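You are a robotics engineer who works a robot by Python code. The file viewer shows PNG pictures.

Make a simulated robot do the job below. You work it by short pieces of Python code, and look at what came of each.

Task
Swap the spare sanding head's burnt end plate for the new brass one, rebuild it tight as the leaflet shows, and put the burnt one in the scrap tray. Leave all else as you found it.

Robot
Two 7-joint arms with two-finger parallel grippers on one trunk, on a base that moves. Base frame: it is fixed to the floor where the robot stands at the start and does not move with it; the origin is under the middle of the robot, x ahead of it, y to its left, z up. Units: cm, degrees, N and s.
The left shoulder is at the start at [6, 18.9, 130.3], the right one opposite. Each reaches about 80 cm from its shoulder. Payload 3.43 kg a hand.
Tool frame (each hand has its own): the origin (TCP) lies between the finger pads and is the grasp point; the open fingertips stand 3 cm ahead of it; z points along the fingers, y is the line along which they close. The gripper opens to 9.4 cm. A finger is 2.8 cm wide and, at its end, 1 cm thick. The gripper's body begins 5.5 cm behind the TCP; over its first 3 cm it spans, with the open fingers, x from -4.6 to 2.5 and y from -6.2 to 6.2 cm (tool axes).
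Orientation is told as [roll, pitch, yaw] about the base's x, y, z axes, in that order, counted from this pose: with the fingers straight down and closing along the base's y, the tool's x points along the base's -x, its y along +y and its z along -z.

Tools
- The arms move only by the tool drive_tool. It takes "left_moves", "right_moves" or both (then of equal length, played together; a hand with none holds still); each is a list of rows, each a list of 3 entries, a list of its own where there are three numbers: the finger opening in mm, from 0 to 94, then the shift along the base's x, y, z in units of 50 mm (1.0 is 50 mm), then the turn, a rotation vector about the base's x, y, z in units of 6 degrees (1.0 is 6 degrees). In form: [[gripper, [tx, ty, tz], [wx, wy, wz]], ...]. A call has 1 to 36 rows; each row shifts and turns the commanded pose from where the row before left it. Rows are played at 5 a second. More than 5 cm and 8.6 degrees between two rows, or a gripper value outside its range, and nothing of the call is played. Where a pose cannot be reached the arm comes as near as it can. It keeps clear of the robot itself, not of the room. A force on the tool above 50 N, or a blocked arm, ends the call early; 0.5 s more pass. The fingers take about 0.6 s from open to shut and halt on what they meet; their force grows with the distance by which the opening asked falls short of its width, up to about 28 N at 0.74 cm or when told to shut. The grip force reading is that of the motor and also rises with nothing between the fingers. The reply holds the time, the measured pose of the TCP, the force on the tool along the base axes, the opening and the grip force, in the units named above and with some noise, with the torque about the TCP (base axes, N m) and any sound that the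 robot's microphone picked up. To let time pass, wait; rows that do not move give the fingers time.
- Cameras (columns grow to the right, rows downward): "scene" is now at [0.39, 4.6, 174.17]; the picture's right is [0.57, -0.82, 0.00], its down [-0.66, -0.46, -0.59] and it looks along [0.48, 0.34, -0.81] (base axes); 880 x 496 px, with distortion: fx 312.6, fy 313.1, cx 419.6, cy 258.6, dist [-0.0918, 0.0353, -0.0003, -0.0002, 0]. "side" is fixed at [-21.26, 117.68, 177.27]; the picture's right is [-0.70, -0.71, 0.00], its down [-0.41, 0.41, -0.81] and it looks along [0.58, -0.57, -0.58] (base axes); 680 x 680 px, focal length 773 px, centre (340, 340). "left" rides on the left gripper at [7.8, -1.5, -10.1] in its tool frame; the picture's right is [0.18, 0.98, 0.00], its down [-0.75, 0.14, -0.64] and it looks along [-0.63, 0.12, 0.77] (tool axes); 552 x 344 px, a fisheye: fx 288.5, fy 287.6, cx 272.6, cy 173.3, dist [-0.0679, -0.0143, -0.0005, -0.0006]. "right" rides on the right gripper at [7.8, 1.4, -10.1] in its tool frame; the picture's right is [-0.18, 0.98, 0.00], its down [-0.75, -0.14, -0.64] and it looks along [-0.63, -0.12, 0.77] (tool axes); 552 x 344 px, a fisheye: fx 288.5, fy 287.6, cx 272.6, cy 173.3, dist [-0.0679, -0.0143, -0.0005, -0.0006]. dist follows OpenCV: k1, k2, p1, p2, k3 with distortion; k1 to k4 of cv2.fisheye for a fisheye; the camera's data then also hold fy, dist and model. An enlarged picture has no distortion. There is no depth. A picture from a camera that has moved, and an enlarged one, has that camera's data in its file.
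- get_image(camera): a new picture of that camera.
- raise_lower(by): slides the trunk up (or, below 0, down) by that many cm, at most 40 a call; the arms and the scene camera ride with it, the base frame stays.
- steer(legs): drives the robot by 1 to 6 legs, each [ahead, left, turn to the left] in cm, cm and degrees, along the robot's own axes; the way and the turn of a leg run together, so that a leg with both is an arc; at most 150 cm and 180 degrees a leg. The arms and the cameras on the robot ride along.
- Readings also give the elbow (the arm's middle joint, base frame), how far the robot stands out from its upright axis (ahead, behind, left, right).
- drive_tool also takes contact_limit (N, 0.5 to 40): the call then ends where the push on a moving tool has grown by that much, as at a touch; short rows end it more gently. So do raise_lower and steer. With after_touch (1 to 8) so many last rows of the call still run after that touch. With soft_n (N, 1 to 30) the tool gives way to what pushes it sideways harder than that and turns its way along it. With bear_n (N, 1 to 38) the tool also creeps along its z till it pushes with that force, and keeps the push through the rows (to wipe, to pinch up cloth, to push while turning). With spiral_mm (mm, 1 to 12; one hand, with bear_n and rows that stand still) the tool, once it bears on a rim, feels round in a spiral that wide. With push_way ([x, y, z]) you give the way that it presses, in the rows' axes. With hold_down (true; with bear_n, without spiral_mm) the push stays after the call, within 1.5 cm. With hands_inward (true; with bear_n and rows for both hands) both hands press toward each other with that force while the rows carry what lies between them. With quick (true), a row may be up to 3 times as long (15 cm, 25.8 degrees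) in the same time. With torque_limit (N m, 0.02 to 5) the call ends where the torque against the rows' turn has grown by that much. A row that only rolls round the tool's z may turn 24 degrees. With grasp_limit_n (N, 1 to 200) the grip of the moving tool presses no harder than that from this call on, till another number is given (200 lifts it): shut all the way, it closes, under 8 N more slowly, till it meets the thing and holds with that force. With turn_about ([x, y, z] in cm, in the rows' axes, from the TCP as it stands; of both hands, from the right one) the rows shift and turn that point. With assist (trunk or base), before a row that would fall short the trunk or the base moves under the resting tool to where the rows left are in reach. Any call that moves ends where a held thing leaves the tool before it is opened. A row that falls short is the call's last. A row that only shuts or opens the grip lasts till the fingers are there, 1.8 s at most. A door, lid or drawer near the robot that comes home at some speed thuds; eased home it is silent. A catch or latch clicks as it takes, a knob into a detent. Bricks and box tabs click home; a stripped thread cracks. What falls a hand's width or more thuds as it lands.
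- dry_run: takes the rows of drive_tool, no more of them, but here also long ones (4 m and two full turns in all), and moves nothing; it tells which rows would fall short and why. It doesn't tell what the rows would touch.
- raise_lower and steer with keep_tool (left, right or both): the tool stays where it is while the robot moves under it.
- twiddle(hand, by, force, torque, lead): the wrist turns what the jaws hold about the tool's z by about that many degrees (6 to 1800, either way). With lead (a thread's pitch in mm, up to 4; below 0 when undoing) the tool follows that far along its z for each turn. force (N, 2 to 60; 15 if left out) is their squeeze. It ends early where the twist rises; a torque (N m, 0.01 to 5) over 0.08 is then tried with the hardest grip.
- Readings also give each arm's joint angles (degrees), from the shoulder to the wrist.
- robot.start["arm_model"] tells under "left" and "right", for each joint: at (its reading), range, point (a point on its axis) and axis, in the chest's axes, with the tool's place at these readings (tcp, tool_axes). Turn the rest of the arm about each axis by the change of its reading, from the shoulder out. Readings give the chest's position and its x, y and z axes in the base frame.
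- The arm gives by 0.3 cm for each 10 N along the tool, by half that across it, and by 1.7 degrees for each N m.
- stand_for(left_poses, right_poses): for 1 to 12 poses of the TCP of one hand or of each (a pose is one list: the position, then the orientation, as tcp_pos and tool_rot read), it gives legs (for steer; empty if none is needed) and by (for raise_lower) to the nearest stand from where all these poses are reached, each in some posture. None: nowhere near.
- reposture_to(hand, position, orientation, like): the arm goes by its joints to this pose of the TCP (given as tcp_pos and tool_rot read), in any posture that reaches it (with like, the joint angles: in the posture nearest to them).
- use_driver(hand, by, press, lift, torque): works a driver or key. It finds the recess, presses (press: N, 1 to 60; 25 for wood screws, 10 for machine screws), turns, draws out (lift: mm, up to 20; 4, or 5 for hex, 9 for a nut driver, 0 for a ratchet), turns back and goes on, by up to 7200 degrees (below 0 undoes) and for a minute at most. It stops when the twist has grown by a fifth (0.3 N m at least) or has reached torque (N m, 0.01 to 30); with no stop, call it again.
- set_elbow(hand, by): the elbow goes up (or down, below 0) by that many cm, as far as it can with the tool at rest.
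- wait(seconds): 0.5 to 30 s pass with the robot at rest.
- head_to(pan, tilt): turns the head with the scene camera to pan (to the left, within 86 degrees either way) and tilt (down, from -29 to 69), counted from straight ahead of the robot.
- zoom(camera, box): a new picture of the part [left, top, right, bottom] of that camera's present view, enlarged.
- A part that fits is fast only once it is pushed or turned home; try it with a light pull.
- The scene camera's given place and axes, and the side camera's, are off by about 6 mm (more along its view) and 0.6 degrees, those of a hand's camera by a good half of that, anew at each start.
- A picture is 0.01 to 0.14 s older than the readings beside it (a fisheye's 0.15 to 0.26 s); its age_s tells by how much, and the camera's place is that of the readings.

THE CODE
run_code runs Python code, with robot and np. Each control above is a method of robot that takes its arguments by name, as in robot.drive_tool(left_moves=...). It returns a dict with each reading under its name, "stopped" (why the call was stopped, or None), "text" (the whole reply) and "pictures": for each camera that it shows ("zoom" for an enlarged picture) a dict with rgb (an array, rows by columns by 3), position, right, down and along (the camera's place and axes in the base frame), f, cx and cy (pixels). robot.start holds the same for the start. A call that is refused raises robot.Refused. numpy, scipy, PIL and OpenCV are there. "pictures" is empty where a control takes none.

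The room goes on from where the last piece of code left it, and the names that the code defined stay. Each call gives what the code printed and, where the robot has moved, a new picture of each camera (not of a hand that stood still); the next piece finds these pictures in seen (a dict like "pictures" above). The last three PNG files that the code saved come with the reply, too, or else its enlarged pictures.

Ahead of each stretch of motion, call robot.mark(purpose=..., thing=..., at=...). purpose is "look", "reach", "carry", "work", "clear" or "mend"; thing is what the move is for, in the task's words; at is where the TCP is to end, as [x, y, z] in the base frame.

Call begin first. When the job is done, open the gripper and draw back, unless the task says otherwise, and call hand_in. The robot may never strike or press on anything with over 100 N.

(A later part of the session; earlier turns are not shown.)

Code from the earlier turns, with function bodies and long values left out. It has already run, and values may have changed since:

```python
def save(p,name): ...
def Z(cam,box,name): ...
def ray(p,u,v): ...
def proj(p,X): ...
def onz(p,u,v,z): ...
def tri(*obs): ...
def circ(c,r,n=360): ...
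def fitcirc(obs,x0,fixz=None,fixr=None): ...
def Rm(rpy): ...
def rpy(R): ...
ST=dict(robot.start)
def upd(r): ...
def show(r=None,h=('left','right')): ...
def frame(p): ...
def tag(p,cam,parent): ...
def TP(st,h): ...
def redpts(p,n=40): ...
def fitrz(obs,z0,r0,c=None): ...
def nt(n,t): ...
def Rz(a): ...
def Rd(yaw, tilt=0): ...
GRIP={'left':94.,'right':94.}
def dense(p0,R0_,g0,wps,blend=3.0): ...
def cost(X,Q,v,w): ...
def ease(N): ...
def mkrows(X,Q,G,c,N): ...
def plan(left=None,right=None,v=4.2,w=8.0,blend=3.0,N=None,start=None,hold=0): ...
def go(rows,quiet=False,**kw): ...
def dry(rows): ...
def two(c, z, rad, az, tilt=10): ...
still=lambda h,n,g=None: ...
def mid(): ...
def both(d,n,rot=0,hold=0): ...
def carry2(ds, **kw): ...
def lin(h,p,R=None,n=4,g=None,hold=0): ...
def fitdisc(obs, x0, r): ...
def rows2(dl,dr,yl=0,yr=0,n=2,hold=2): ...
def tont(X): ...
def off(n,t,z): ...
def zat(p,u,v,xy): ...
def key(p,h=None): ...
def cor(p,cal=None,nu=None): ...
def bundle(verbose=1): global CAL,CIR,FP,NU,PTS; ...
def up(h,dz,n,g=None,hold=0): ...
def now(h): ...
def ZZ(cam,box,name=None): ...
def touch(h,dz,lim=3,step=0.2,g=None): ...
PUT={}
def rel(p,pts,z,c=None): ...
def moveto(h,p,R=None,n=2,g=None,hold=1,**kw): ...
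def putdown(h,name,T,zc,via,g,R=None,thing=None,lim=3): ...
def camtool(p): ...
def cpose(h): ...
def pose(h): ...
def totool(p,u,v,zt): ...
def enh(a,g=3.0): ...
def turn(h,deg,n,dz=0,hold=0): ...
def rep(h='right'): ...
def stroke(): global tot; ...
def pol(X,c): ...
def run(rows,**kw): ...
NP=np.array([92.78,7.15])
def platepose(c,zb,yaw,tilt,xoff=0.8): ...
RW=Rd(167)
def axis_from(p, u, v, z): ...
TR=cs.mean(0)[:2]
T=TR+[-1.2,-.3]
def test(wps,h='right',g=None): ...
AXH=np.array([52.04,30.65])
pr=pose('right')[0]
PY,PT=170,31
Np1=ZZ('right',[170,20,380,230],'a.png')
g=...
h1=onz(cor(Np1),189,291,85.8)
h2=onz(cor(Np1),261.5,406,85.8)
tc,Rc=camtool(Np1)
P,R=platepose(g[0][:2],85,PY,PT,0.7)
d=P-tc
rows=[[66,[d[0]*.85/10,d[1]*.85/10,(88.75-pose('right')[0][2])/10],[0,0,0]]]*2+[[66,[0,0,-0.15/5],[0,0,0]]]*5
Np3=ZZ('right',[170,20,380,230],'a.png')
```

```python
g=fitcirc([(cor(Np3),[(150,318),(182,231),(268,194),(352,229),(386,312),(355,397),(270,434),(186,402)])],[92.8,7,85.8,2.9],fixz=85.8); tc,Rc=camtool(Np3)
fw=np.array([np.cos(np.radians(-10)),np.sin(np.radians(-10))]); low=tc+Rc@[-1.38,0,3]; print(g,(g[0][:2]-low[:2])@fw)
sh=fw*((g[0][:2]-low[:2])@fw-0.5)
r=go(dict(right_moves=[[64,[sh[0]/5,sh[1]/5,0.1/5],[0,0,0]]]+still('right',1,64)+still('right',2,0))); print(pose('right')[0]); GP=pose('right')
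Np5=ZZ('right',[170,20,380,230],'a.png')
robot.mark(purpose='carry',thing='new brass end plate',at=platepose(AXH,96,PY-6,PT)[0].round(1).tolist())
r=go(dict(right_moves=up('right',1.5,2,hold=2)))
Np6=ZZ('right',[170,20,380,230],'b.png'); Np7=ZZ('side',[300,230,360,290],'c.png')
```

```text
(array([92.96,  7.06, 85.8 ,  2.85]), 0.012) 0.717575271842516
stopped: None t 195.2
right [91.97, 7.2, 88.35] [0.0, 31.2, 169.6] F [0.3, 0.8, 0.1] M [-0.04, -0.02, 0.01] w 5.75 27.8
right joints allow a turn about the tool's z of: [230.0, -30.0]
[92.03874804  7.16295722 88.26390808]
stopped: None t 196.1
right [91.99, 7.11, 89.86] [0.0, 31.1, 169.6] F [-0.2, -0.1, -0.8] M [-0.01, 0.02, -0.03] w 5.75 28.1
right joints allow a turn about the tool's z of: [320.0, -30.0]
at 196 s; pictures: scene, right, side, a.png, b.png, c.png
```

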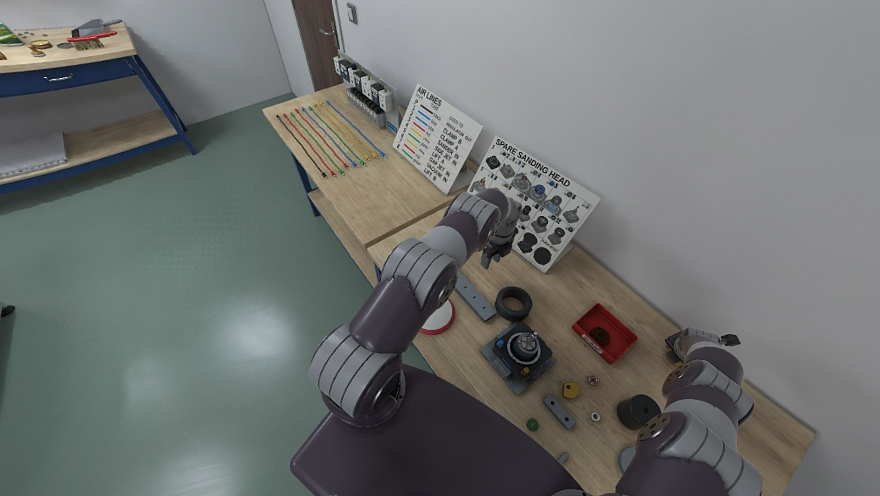

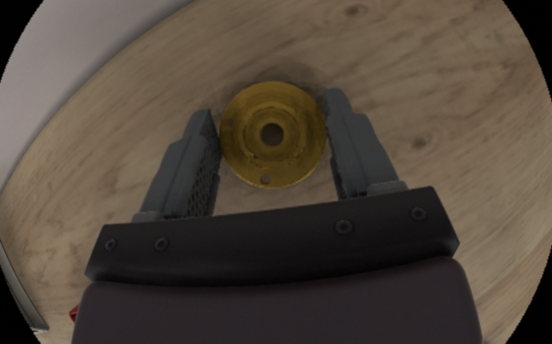

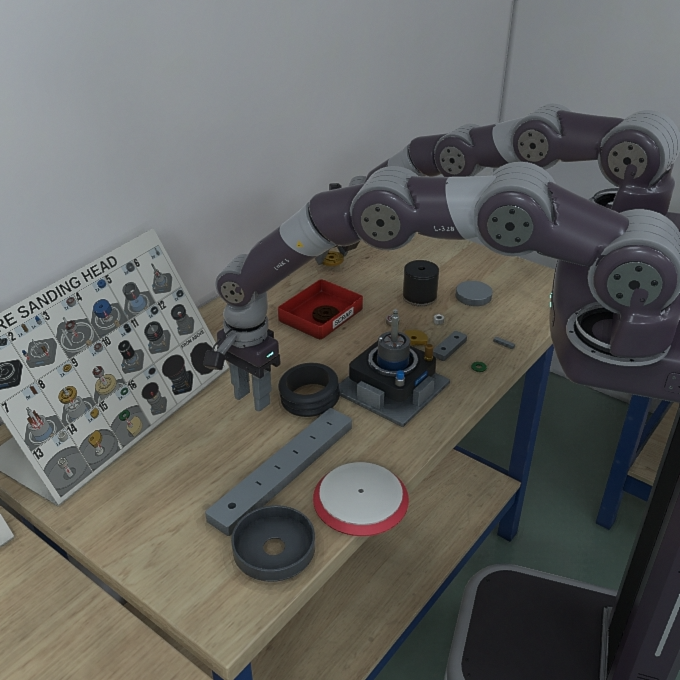

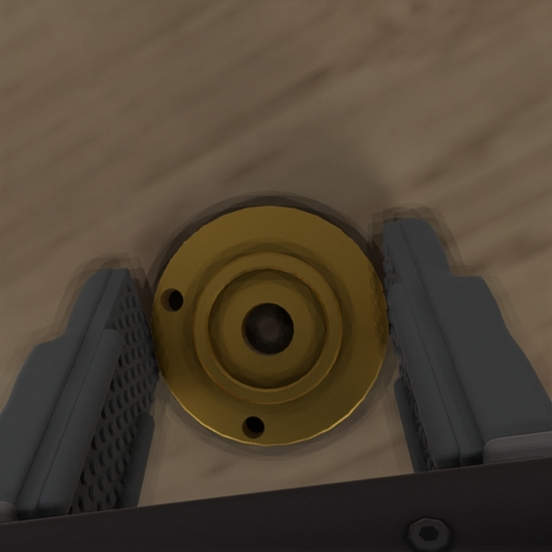

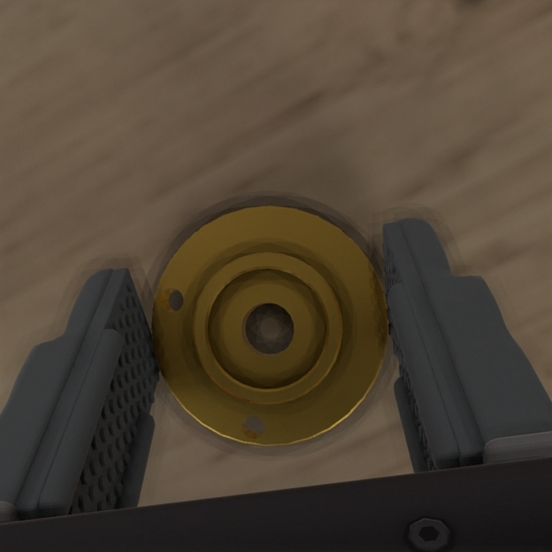

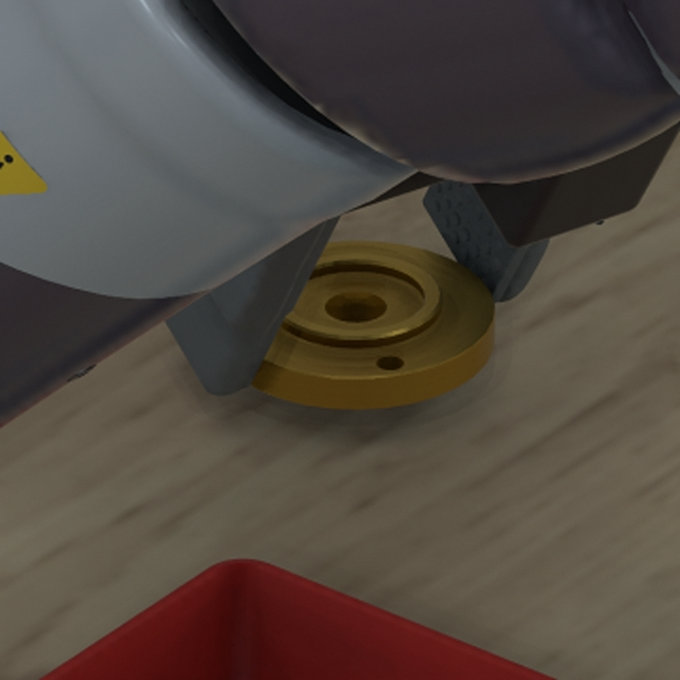

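```python
g=fitcirc([(cor(Np5),[(153,330),(184,243),(270,206),(354,241),(388,324),(357,408),(272,444),(188,413)])],[92.8,7,85.8,2.9],fixr=2.89); tc,Rc=camtool(Np5); print(g,tc)
zt=g[0][2]; h1=onz(cor(Np5),172,299,zt); h2=onz(cor(Np5),253,427,zt); ang=np.degrees(np.arctan2(*(h1-h2)[1::-1])); print(pol(h1,g[0][:2]),pol(h2,g[0][:2]),ang)
PLT=Rc.T@(np.r_[g[0][:2],zt-0.8]-tc); print('plate bottom centre in tool',PLT)
Rlevel=GP[1]; RP=Rz(7.1-ang)@Rlevel; print(rpy(RP))
def holdat(X,R,loc): return np.array(X)-R@loc
pr=pose('right')[0]; Pa=holdat(np.r_[AXH,103.2],RP,PLT)
r=run(plan(right=[(pr+[-5,1,10],),(Pa+[12,-7,3],RP),(Pa+[0,0,2],),(Pa,)],v=3.5,blend=5)); print(pose('right')[0],Pa,ST['right_joint angles'])
I1=ZZ('right',[190,50,360,210],'a.png'); I2=ZZ('side',[345,275,445,375],'b.png')
```

```text
(array([92.91,  6.97, 85.54,  2.89]), 0.019) [92.10749607  7.12591443 88.17781617]
(2.48, 53.8) (2.46, 151.9) 12.98187561007469
plate bottom centre in tool [-1.08168216  0.00846425  3.36404428]
[7.96850009e-03 3.12001957e+01 1.63750167e+02]
stopped: None t 200.3
right [50.89, 31.19, 106.9] [-0.2, 31.4, 164.0] F [0.9, -0.4, -2.0] M [0.01, 0.01, -0.02] w 5.75 28.4
right joints allow a turn about the tool's z of: [230.0, -130.0]
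[ 50.90455483  31.1705466  106.87792314] [ 51.25771115  30.88731773 106.63781999] [-43.0, 4.9, 75.4, 65.2, -49.1, 43.5, -54.6]
at 200 s; pictures: scene, right, side, a.png, b.png
```

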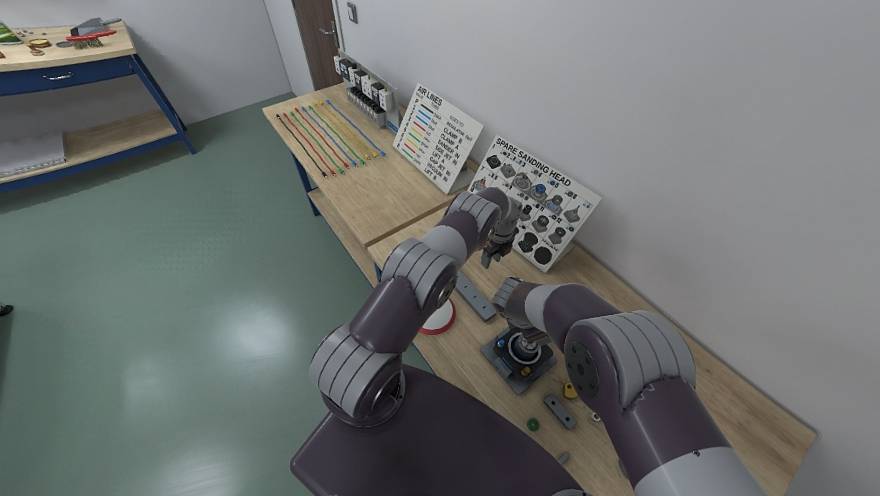

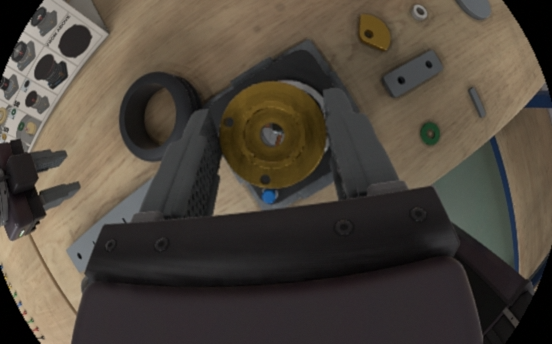

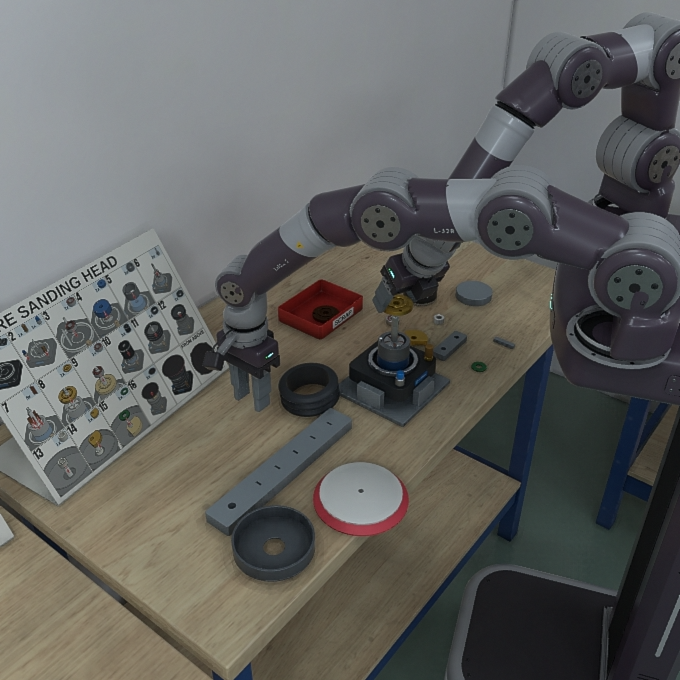

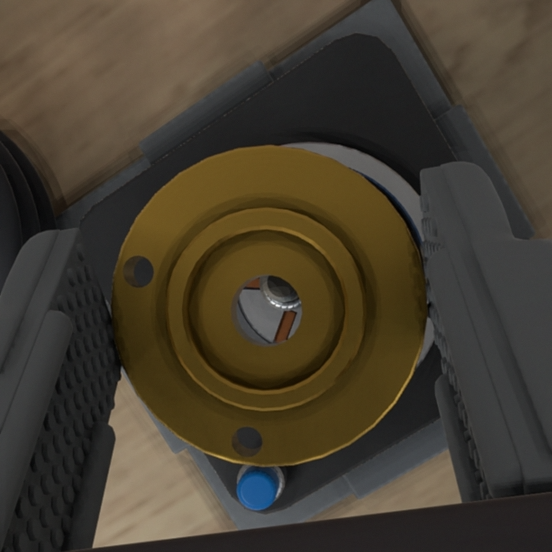

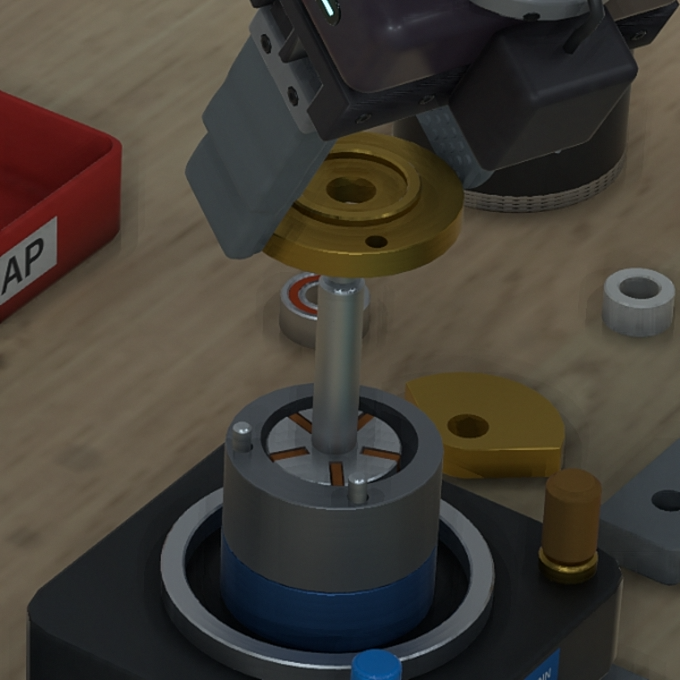

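```python
Pb=holdat(np.r_[AXH,102.75],RP,PLT)
r=moveto('right',Pb,RP,3,hold=1); print(pose('right')[0],Pb)
I1=ZZ('right',[190,50,360,210],'a.png'); I2=ZZ('side',[345,275,445,375],'b.png')
```

```text
stopped: None t 202.0
right [51.61, 30.82, 105.89] [0.0, 31.2, 163.5] F [-0.6, -0.4, -1.6] M [0.0, 0.02, 0.0] w 5.75 28.0
right joints allow a turn about the tool's z of: [230.0, -130.0]
[ 51.59632537  30.80714117 105.89162281] [ 51.25771115  30.88731773 106.18781999]
at 202 s; pictures: scene, right, side, a.png, b.png
```

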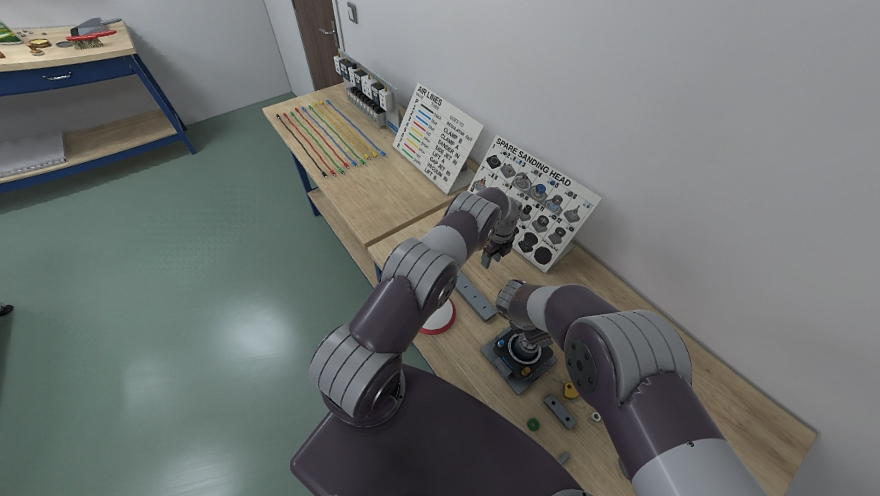

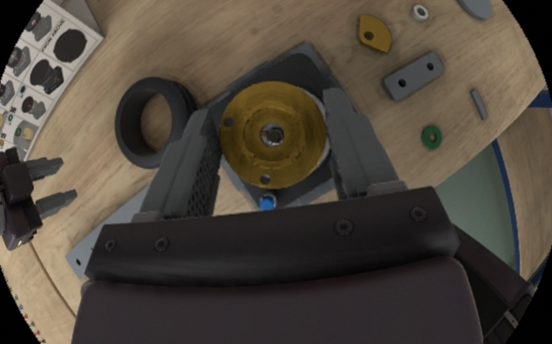

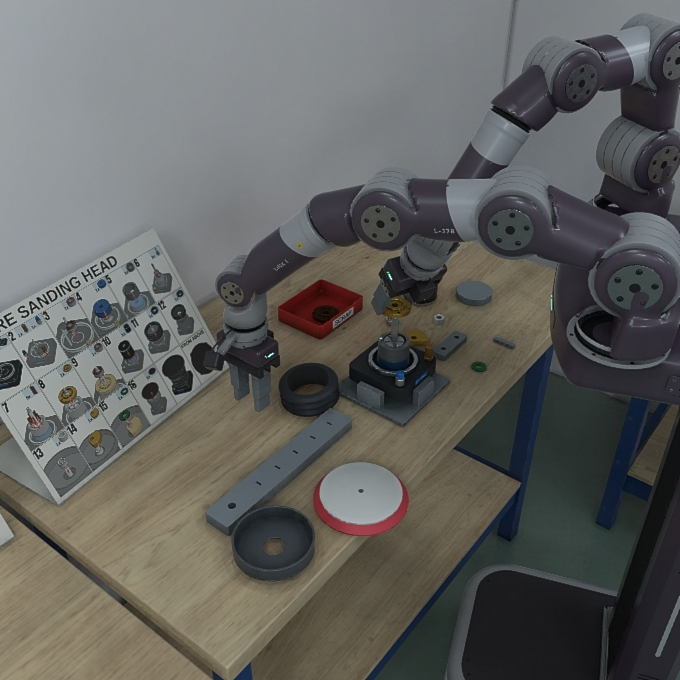

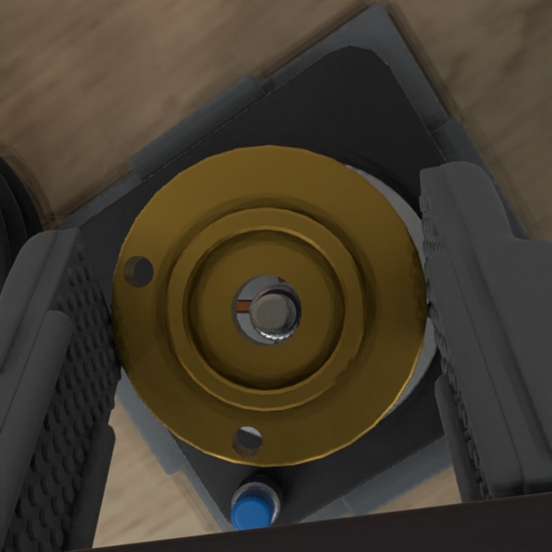

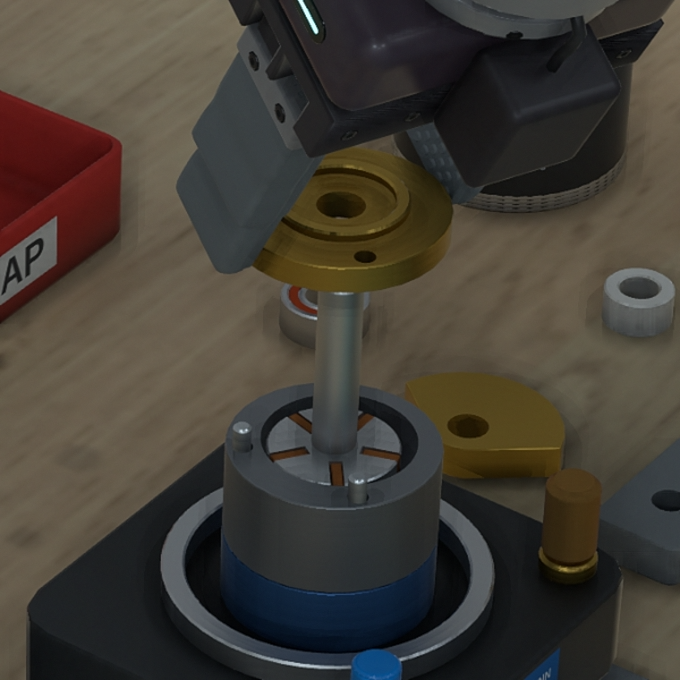

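```python
rows=[[0,[-.09/5,-.04/5,-.4/5],[0,0,0]]]+up('right',-1.6,5)
r=go(dict(right_moves=rows),contact_limit=5); print(pose('right')[0])
if r['stopped'] is None:
    zb=(pose('right')[0]+pose('right')[1]@PLT)[2]
    F=np.array(ST['right_ft_force'][:2]); c=F*0.012 if np.linalg.norm(F)>2 else np.zeros(2)
    r=go(dict(right_moves=[[0,[c[0]/5,c[1]/5,-.1],[0,0,0]]]+up('right',97.1-zb+.5,6,hold=1)),contact_limit=6)
print(pose('right')[0]+pose('right')[1]@PLT)
I1=ZZ('right',[190,50,360,210],'a.png'); I2=ZZ('side',[355,305,435,385],'b.png')
```

```text
stopped: stopped in row 6 (right hand): the force on the tool changed by as much as was asked; the commanded pose now lies on the row's line, as far along as the tool got t 203.7
right [51.54, 30.69, 104.63] [-0.1, 31.2, 163.5] F [0.0, 0.4, -0.9] M [0.03, 0.01, 0.01] w 5.75 27.7
right joints allow a turn about the tool's z of: [230.0, -140.0]
stopped in row 6 (right hand): the force on the tool changed by as much as was asked; the commanded pose now lies on the row's line, as far along as the tool got
[ 51.48564594  30.67020243 104.5550406 ]
[ 52.26835711  30.43526056 101.11715355]
at 204 s; pictures: scene, right, side, a.png, b.png
```

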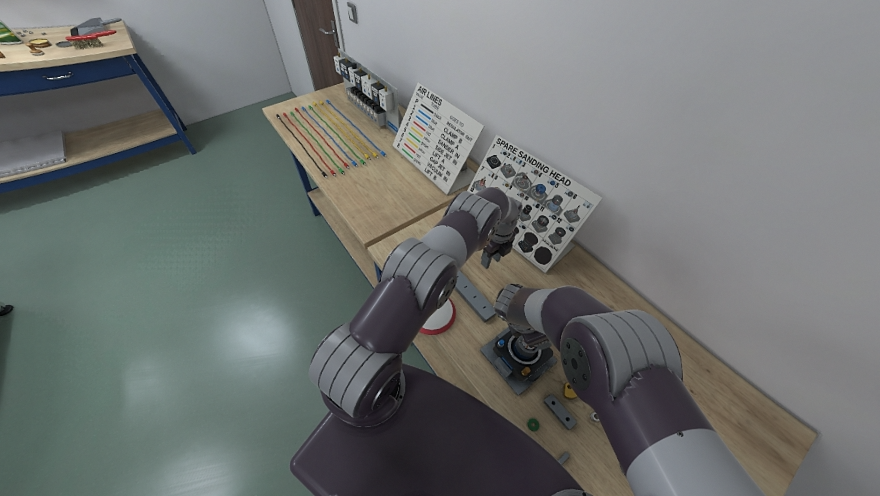

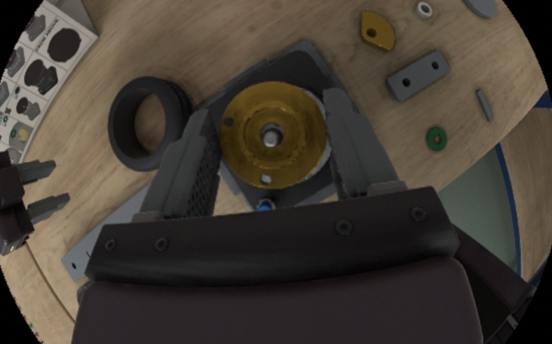

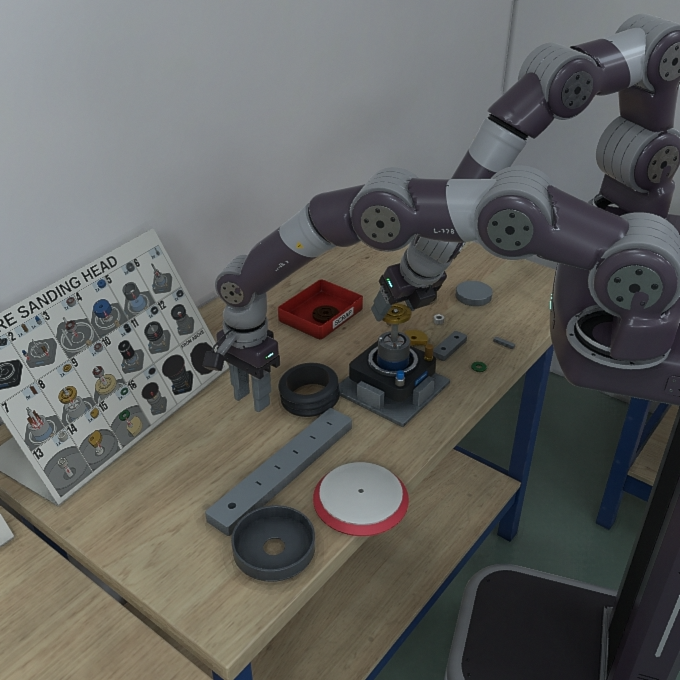

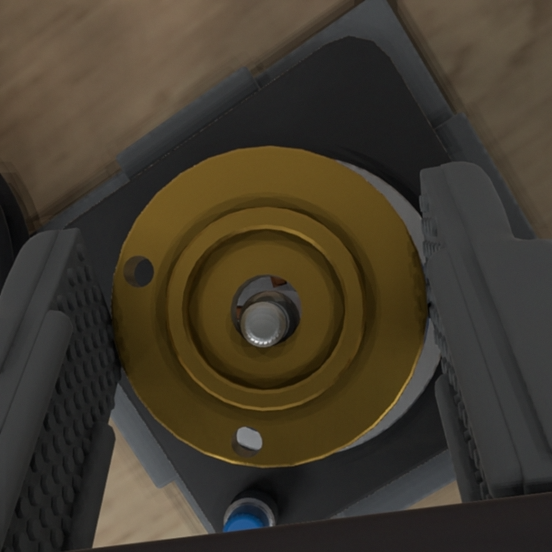

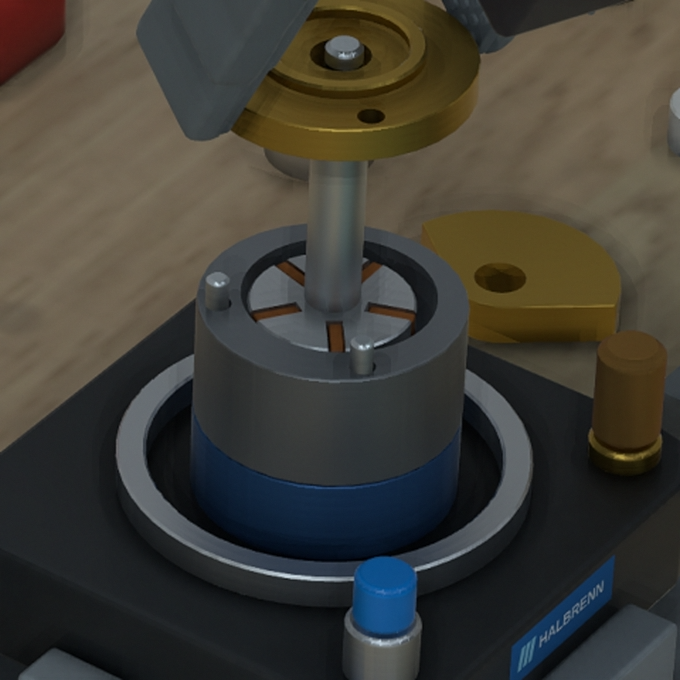

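```python
t_,R_=pose('right'); d=axis_from(I1,264,324,102.38)-(R_@PLT)[:2]; print(d)
rows=[[0,[d[0]/10,d[1]/10,0.03/5],[0,0,0]]]*2+still('right',1)+up('right',-1.2,5)
r=go(dict(right_moves=rows),contact_limit=5); print(pose('right')[0]+pose('right')[1]@PLT)
if r['stopped'] is None:
    zb=(pose('right')[0]+pose('right')[1]@PLT)[2]
    F=np.array(ST['right_ft_force'][:2]); c=F*0.012 if np.linalg.norm(F)>2 else np.zeros(2)
    r=go(dict(right_moves=[[0,[c[0]/5,c[1]/5,-.1],[0,0,0]]]+up('right',97.15-zb+.5,5,hold=1)),contact_limit=6)
print(pose('right')[0]+pose('right')[1]@PLT)
I1=ZZ('right',[190,50,360,210],'a.png'); I2=ZZ('side',[355,305,435,385],'b.png')
```

```text
[-0.2066734  0.101455 ]
stopped: None t 205.8
right [51.39, 30.88, 103.61] [-0.1, 31.2, 163.5] F [0.5, 0.1, -2.0] M [0.0, 0.03, 0.0] w 5.75 27.8
right joints allow a turn about the tool's z of: [230.0, -140.0]
[52.12596606 30.54753326 99.97752267]
stopped: None t 207.4
right [51.42, 31.01, 100.79] [0.0, 31.2, 163.5] F [0.7, -0.6, -2.5] M [0.0, 0.01, -0.01] w 5.75 27.8
right joints allow a turn about the tool's z of: [230.0, -140.0]
[52.17174535 30.68704958 97.22071183]
at 207 s; pictures: scene, right, side, a.png, b.png
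```

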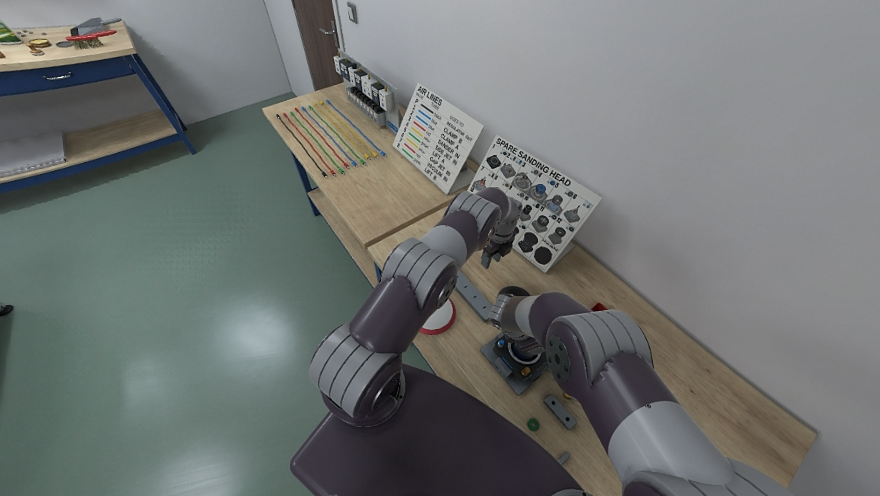

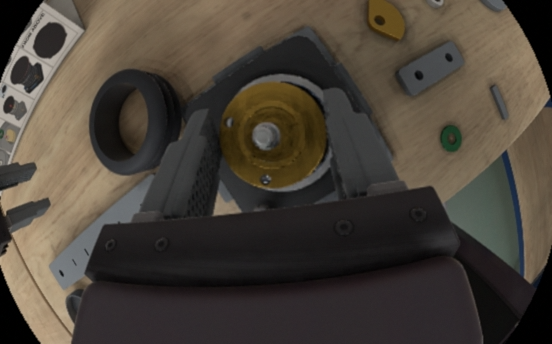

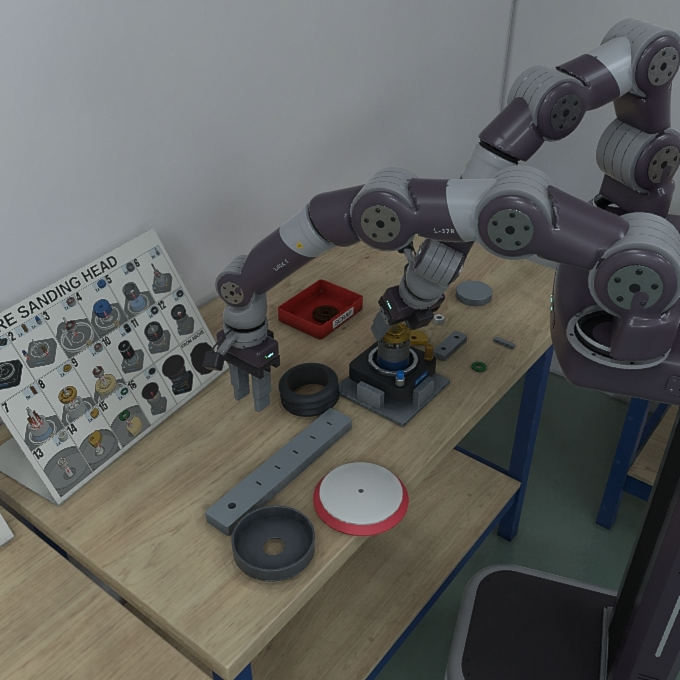

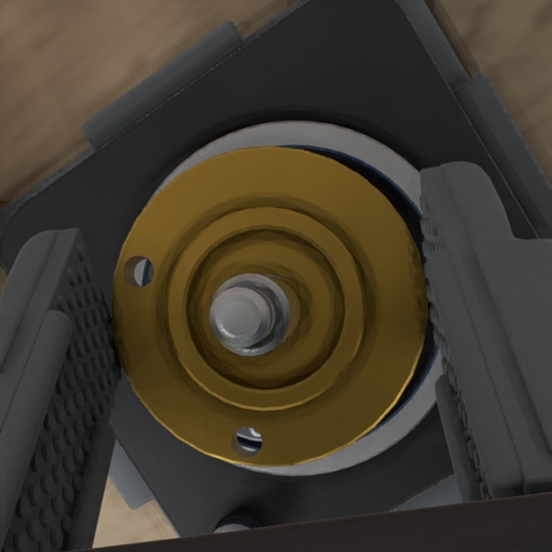

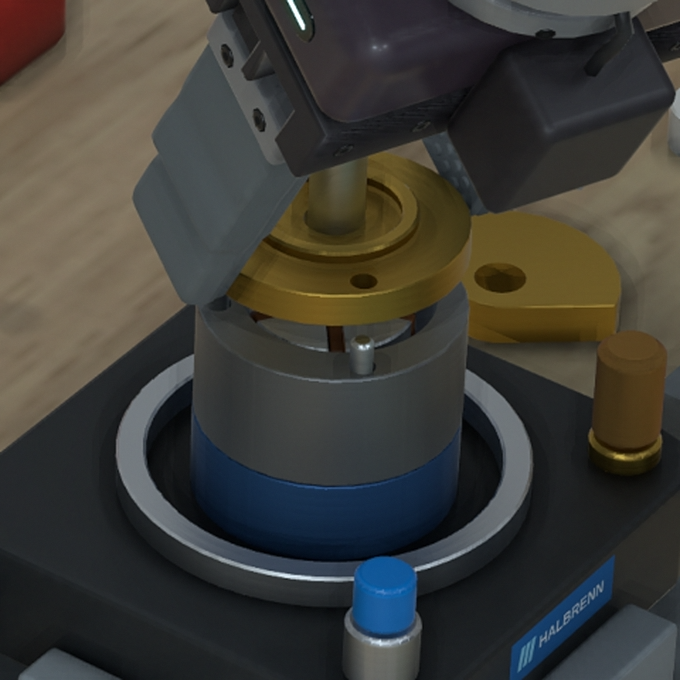

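```python
r=go(dict(right_moves=up('right',-1.7,8,hold=1)),contact_limit=8); print(pose('right')[0]+pose('right')[1]@PLT)
I1=ZZ('right',[190,50,360,210],'a.png'); I2=ZZ('side',[355,305,435,385],'b.png')
```

```text
stopped: stopped in row 9 (right hand): the force on the tool changed by as much as was asked; the commanded pose now lies on the row's line, as far along as the tool got t 209.7
right [51.35, 31.02, 99.2] [0.1, 31.2, 163.6] F [-0.1, 1.3, -0.5] M [0.0, 0.0, 0.0] w 5.75 28.1
right joints allow a turn about the tool's z of: [230.0, -150.0]
stopped in row 9 (right hand): the force on the tool changed by as much as was asked; the commanded pose now lies on the row's line, as far along as the tool got
[52.04472973 30.59839531 95.77496636]
at 210 s; pictures: scene, right, side, a.png, b.png
```

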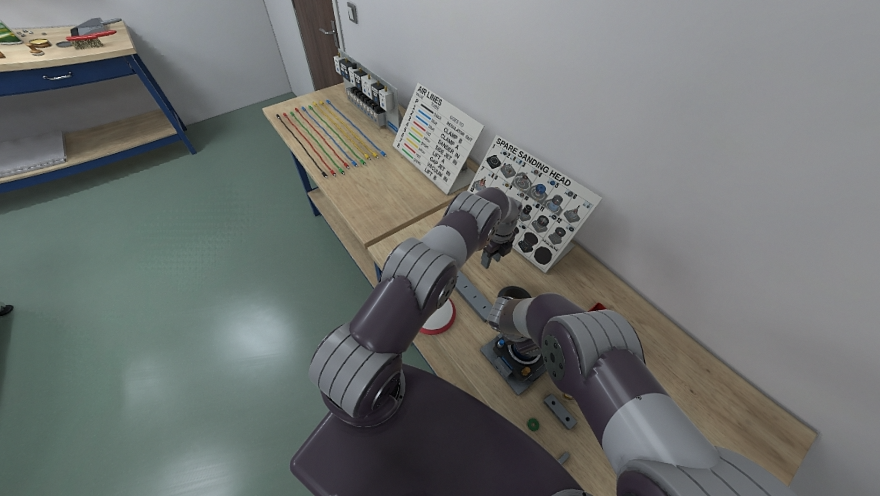

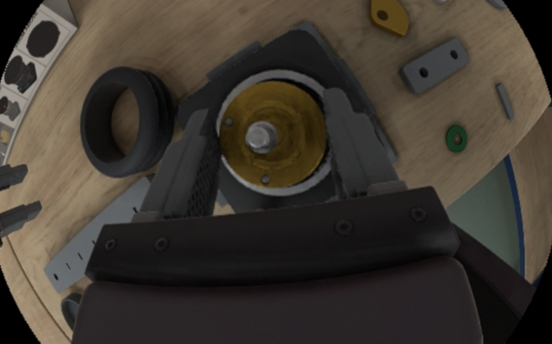

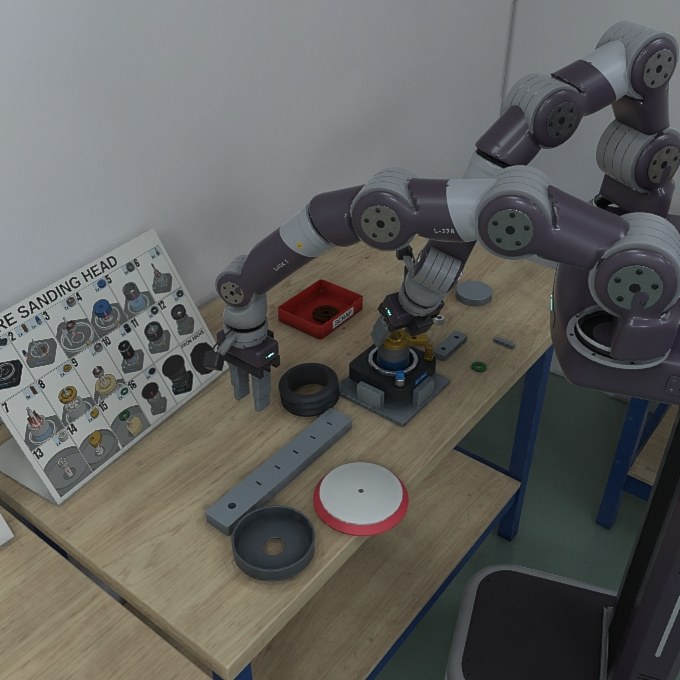

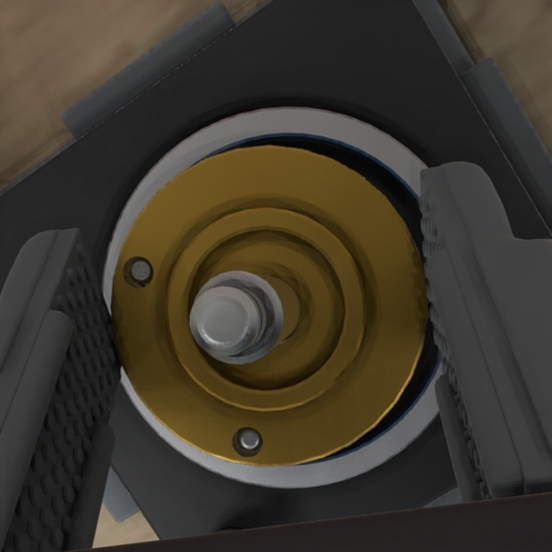

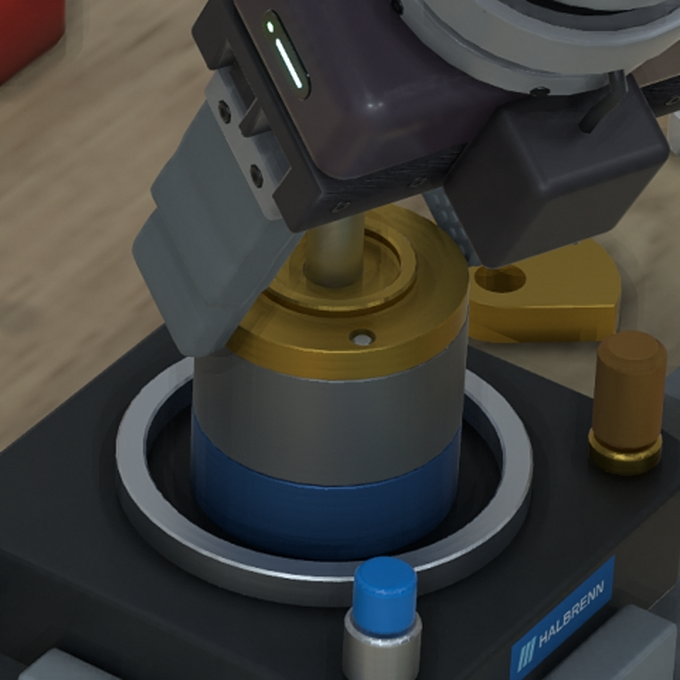

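```python
robot.mark(purpose='clear',thing='new brass end plate',at=(pose('right')[0]+[0,0,8]).round(1).tolist())
go(dict(right_moves=still('right',2,70)),quiet=True)
pr,Rr=pose('right'); Pb,Rb=PUT['bearing']
robot.mark(purpose='reach',thing='bearing',at=Pb.round(1).tolist())
r=run(plan(right=[(pr+[0,0,9],),(Pb+[-2,2,17],Rd(160),42),(Pb+[0,0,1.6],Rd(160),40)],blend=3,hold=1)); print(pose('right')[0],Pb)
G1=ZZ('right',[190,40,360,210],'a.png'); M9=ZZ('side',[345,295,445,395],'b.png')
```

```text
stopped: None t 213.9
right [66.57, 14.54, 90.02] [0.1, -0.2, 159.8] F [-0.4, -0.1, -0.5] M [-0.01, -0.03, 0.03] w 3.98 0.0
right joints allow a turn about the tool's z of: [310.0, -30.0]
[66.52399816 14.44937397 89.89482706] [66.60606748 14.41347326 88.18508451]
at 214 s; pictures: scene, right, side, a.png, b.png
```

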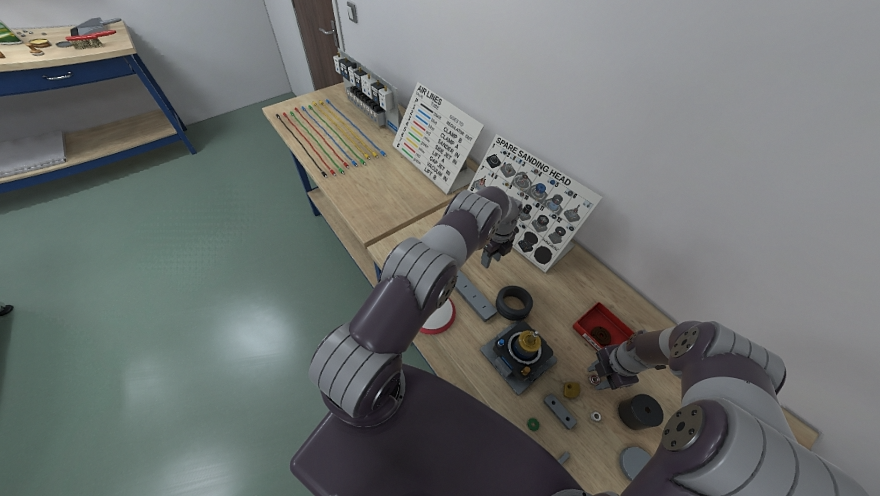

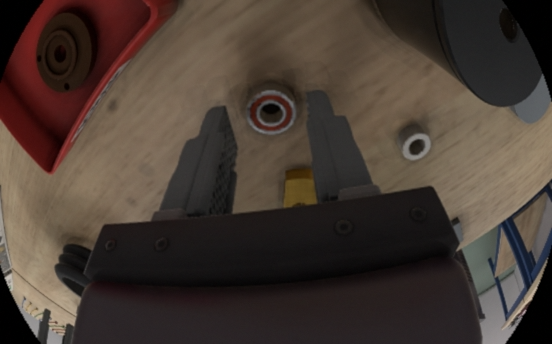

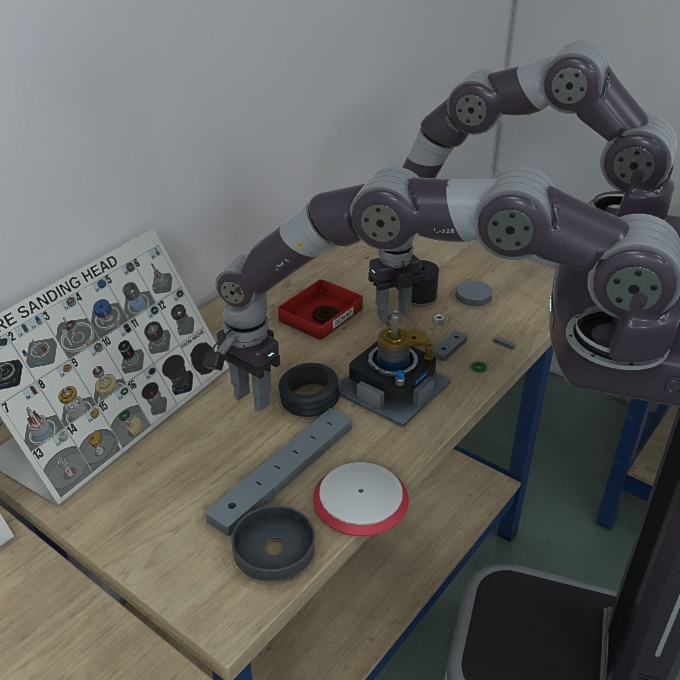

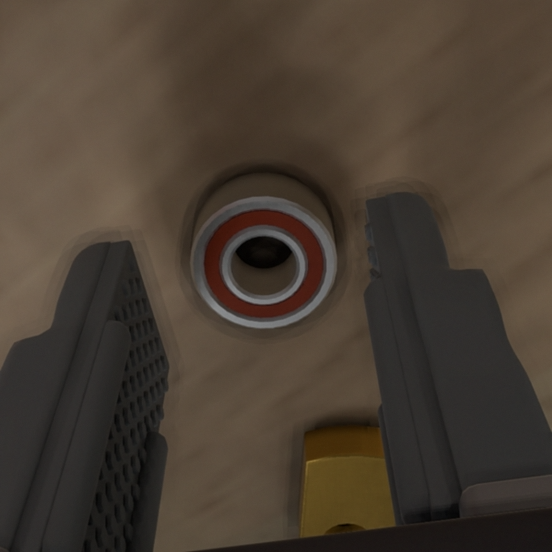

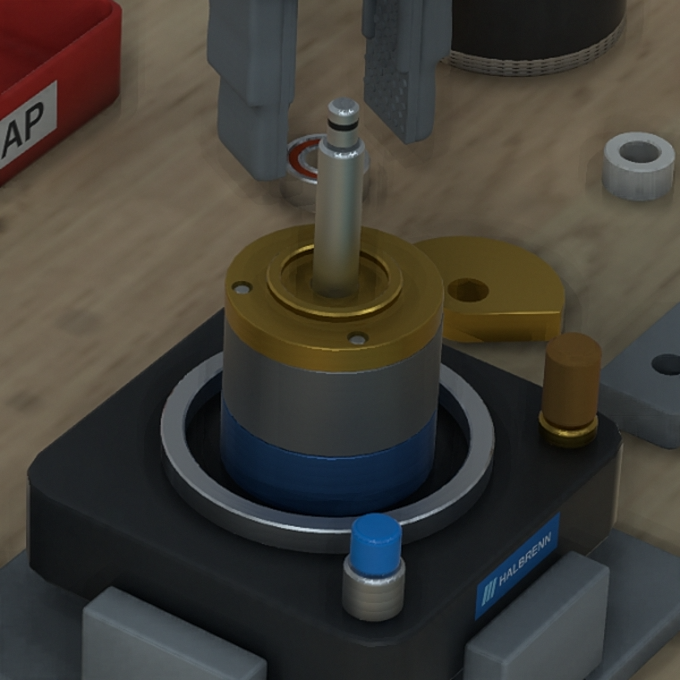

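```python
def pick(h,d,z,g0,gain=0.7,n=2,close=0,**kw):
    dz=z-pose(h)[0][2]
    go({h+'_moves':[[g0,[d[0]*gain/5/n,d[1]*gain/5/n,dz/5/n],[0,0,0]]]*n+still(h,1,g0)},quiet=True,**kw)
    r=go({h+'_moves':still(h,2,close)}); print('gripped at',pose(h)[0].round(2))
d=axis_from(G1,264,264,86.0); print(d)
pick('right',d,88.4,36)
G2=ZZ('right',[190,60,360,230],'a.png'); GB=pose('right')
robot.mark(purpose='carry',thing='bearing',at=[*AXH,100.2])
AX=np.array([52.06,30.62])
r=run(plan(right=[(GB[0]+[-1,1,18],Rd(163)),(np.r_[AX,108],RW),(np.r_[AX,106.3],RW)],blend=4,hold=2)); print(pose('right')[0])
G3=ZZ('right',[190,40,360,210],'b.png'); G4=ZZ('side',[355,265,435,345],'c.png')
```

```text
[-0.02257241 -0.09667735]
stopped: None t 215.6
right [66.4, 14.58, 88.37] [-0.1, 0.0, 159.8] F [0.1, 0.0, -0.5] M [-0.01, 0.05, -0.02] w 2.67 27.9
right joints allow a turn about the tool's z of: [310.0, -30.0]
gripped at [66.42 14.48 88.33]
stopped: None t 219.0
right [52.12, 30.61, 106.39] [0.3, 0.0, 167.1] F [-1.0, 0.9, -0.3] M [0.01, 0.04, 0.01] w 2.67 27.6
right joints allow a turn about the tool's z of: [280.0, -50.0]
[ 52.10219413  30.53492795 106.34651995]
at 219 s; pictures: scene, right, side, a.png, b.png, c.png
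```

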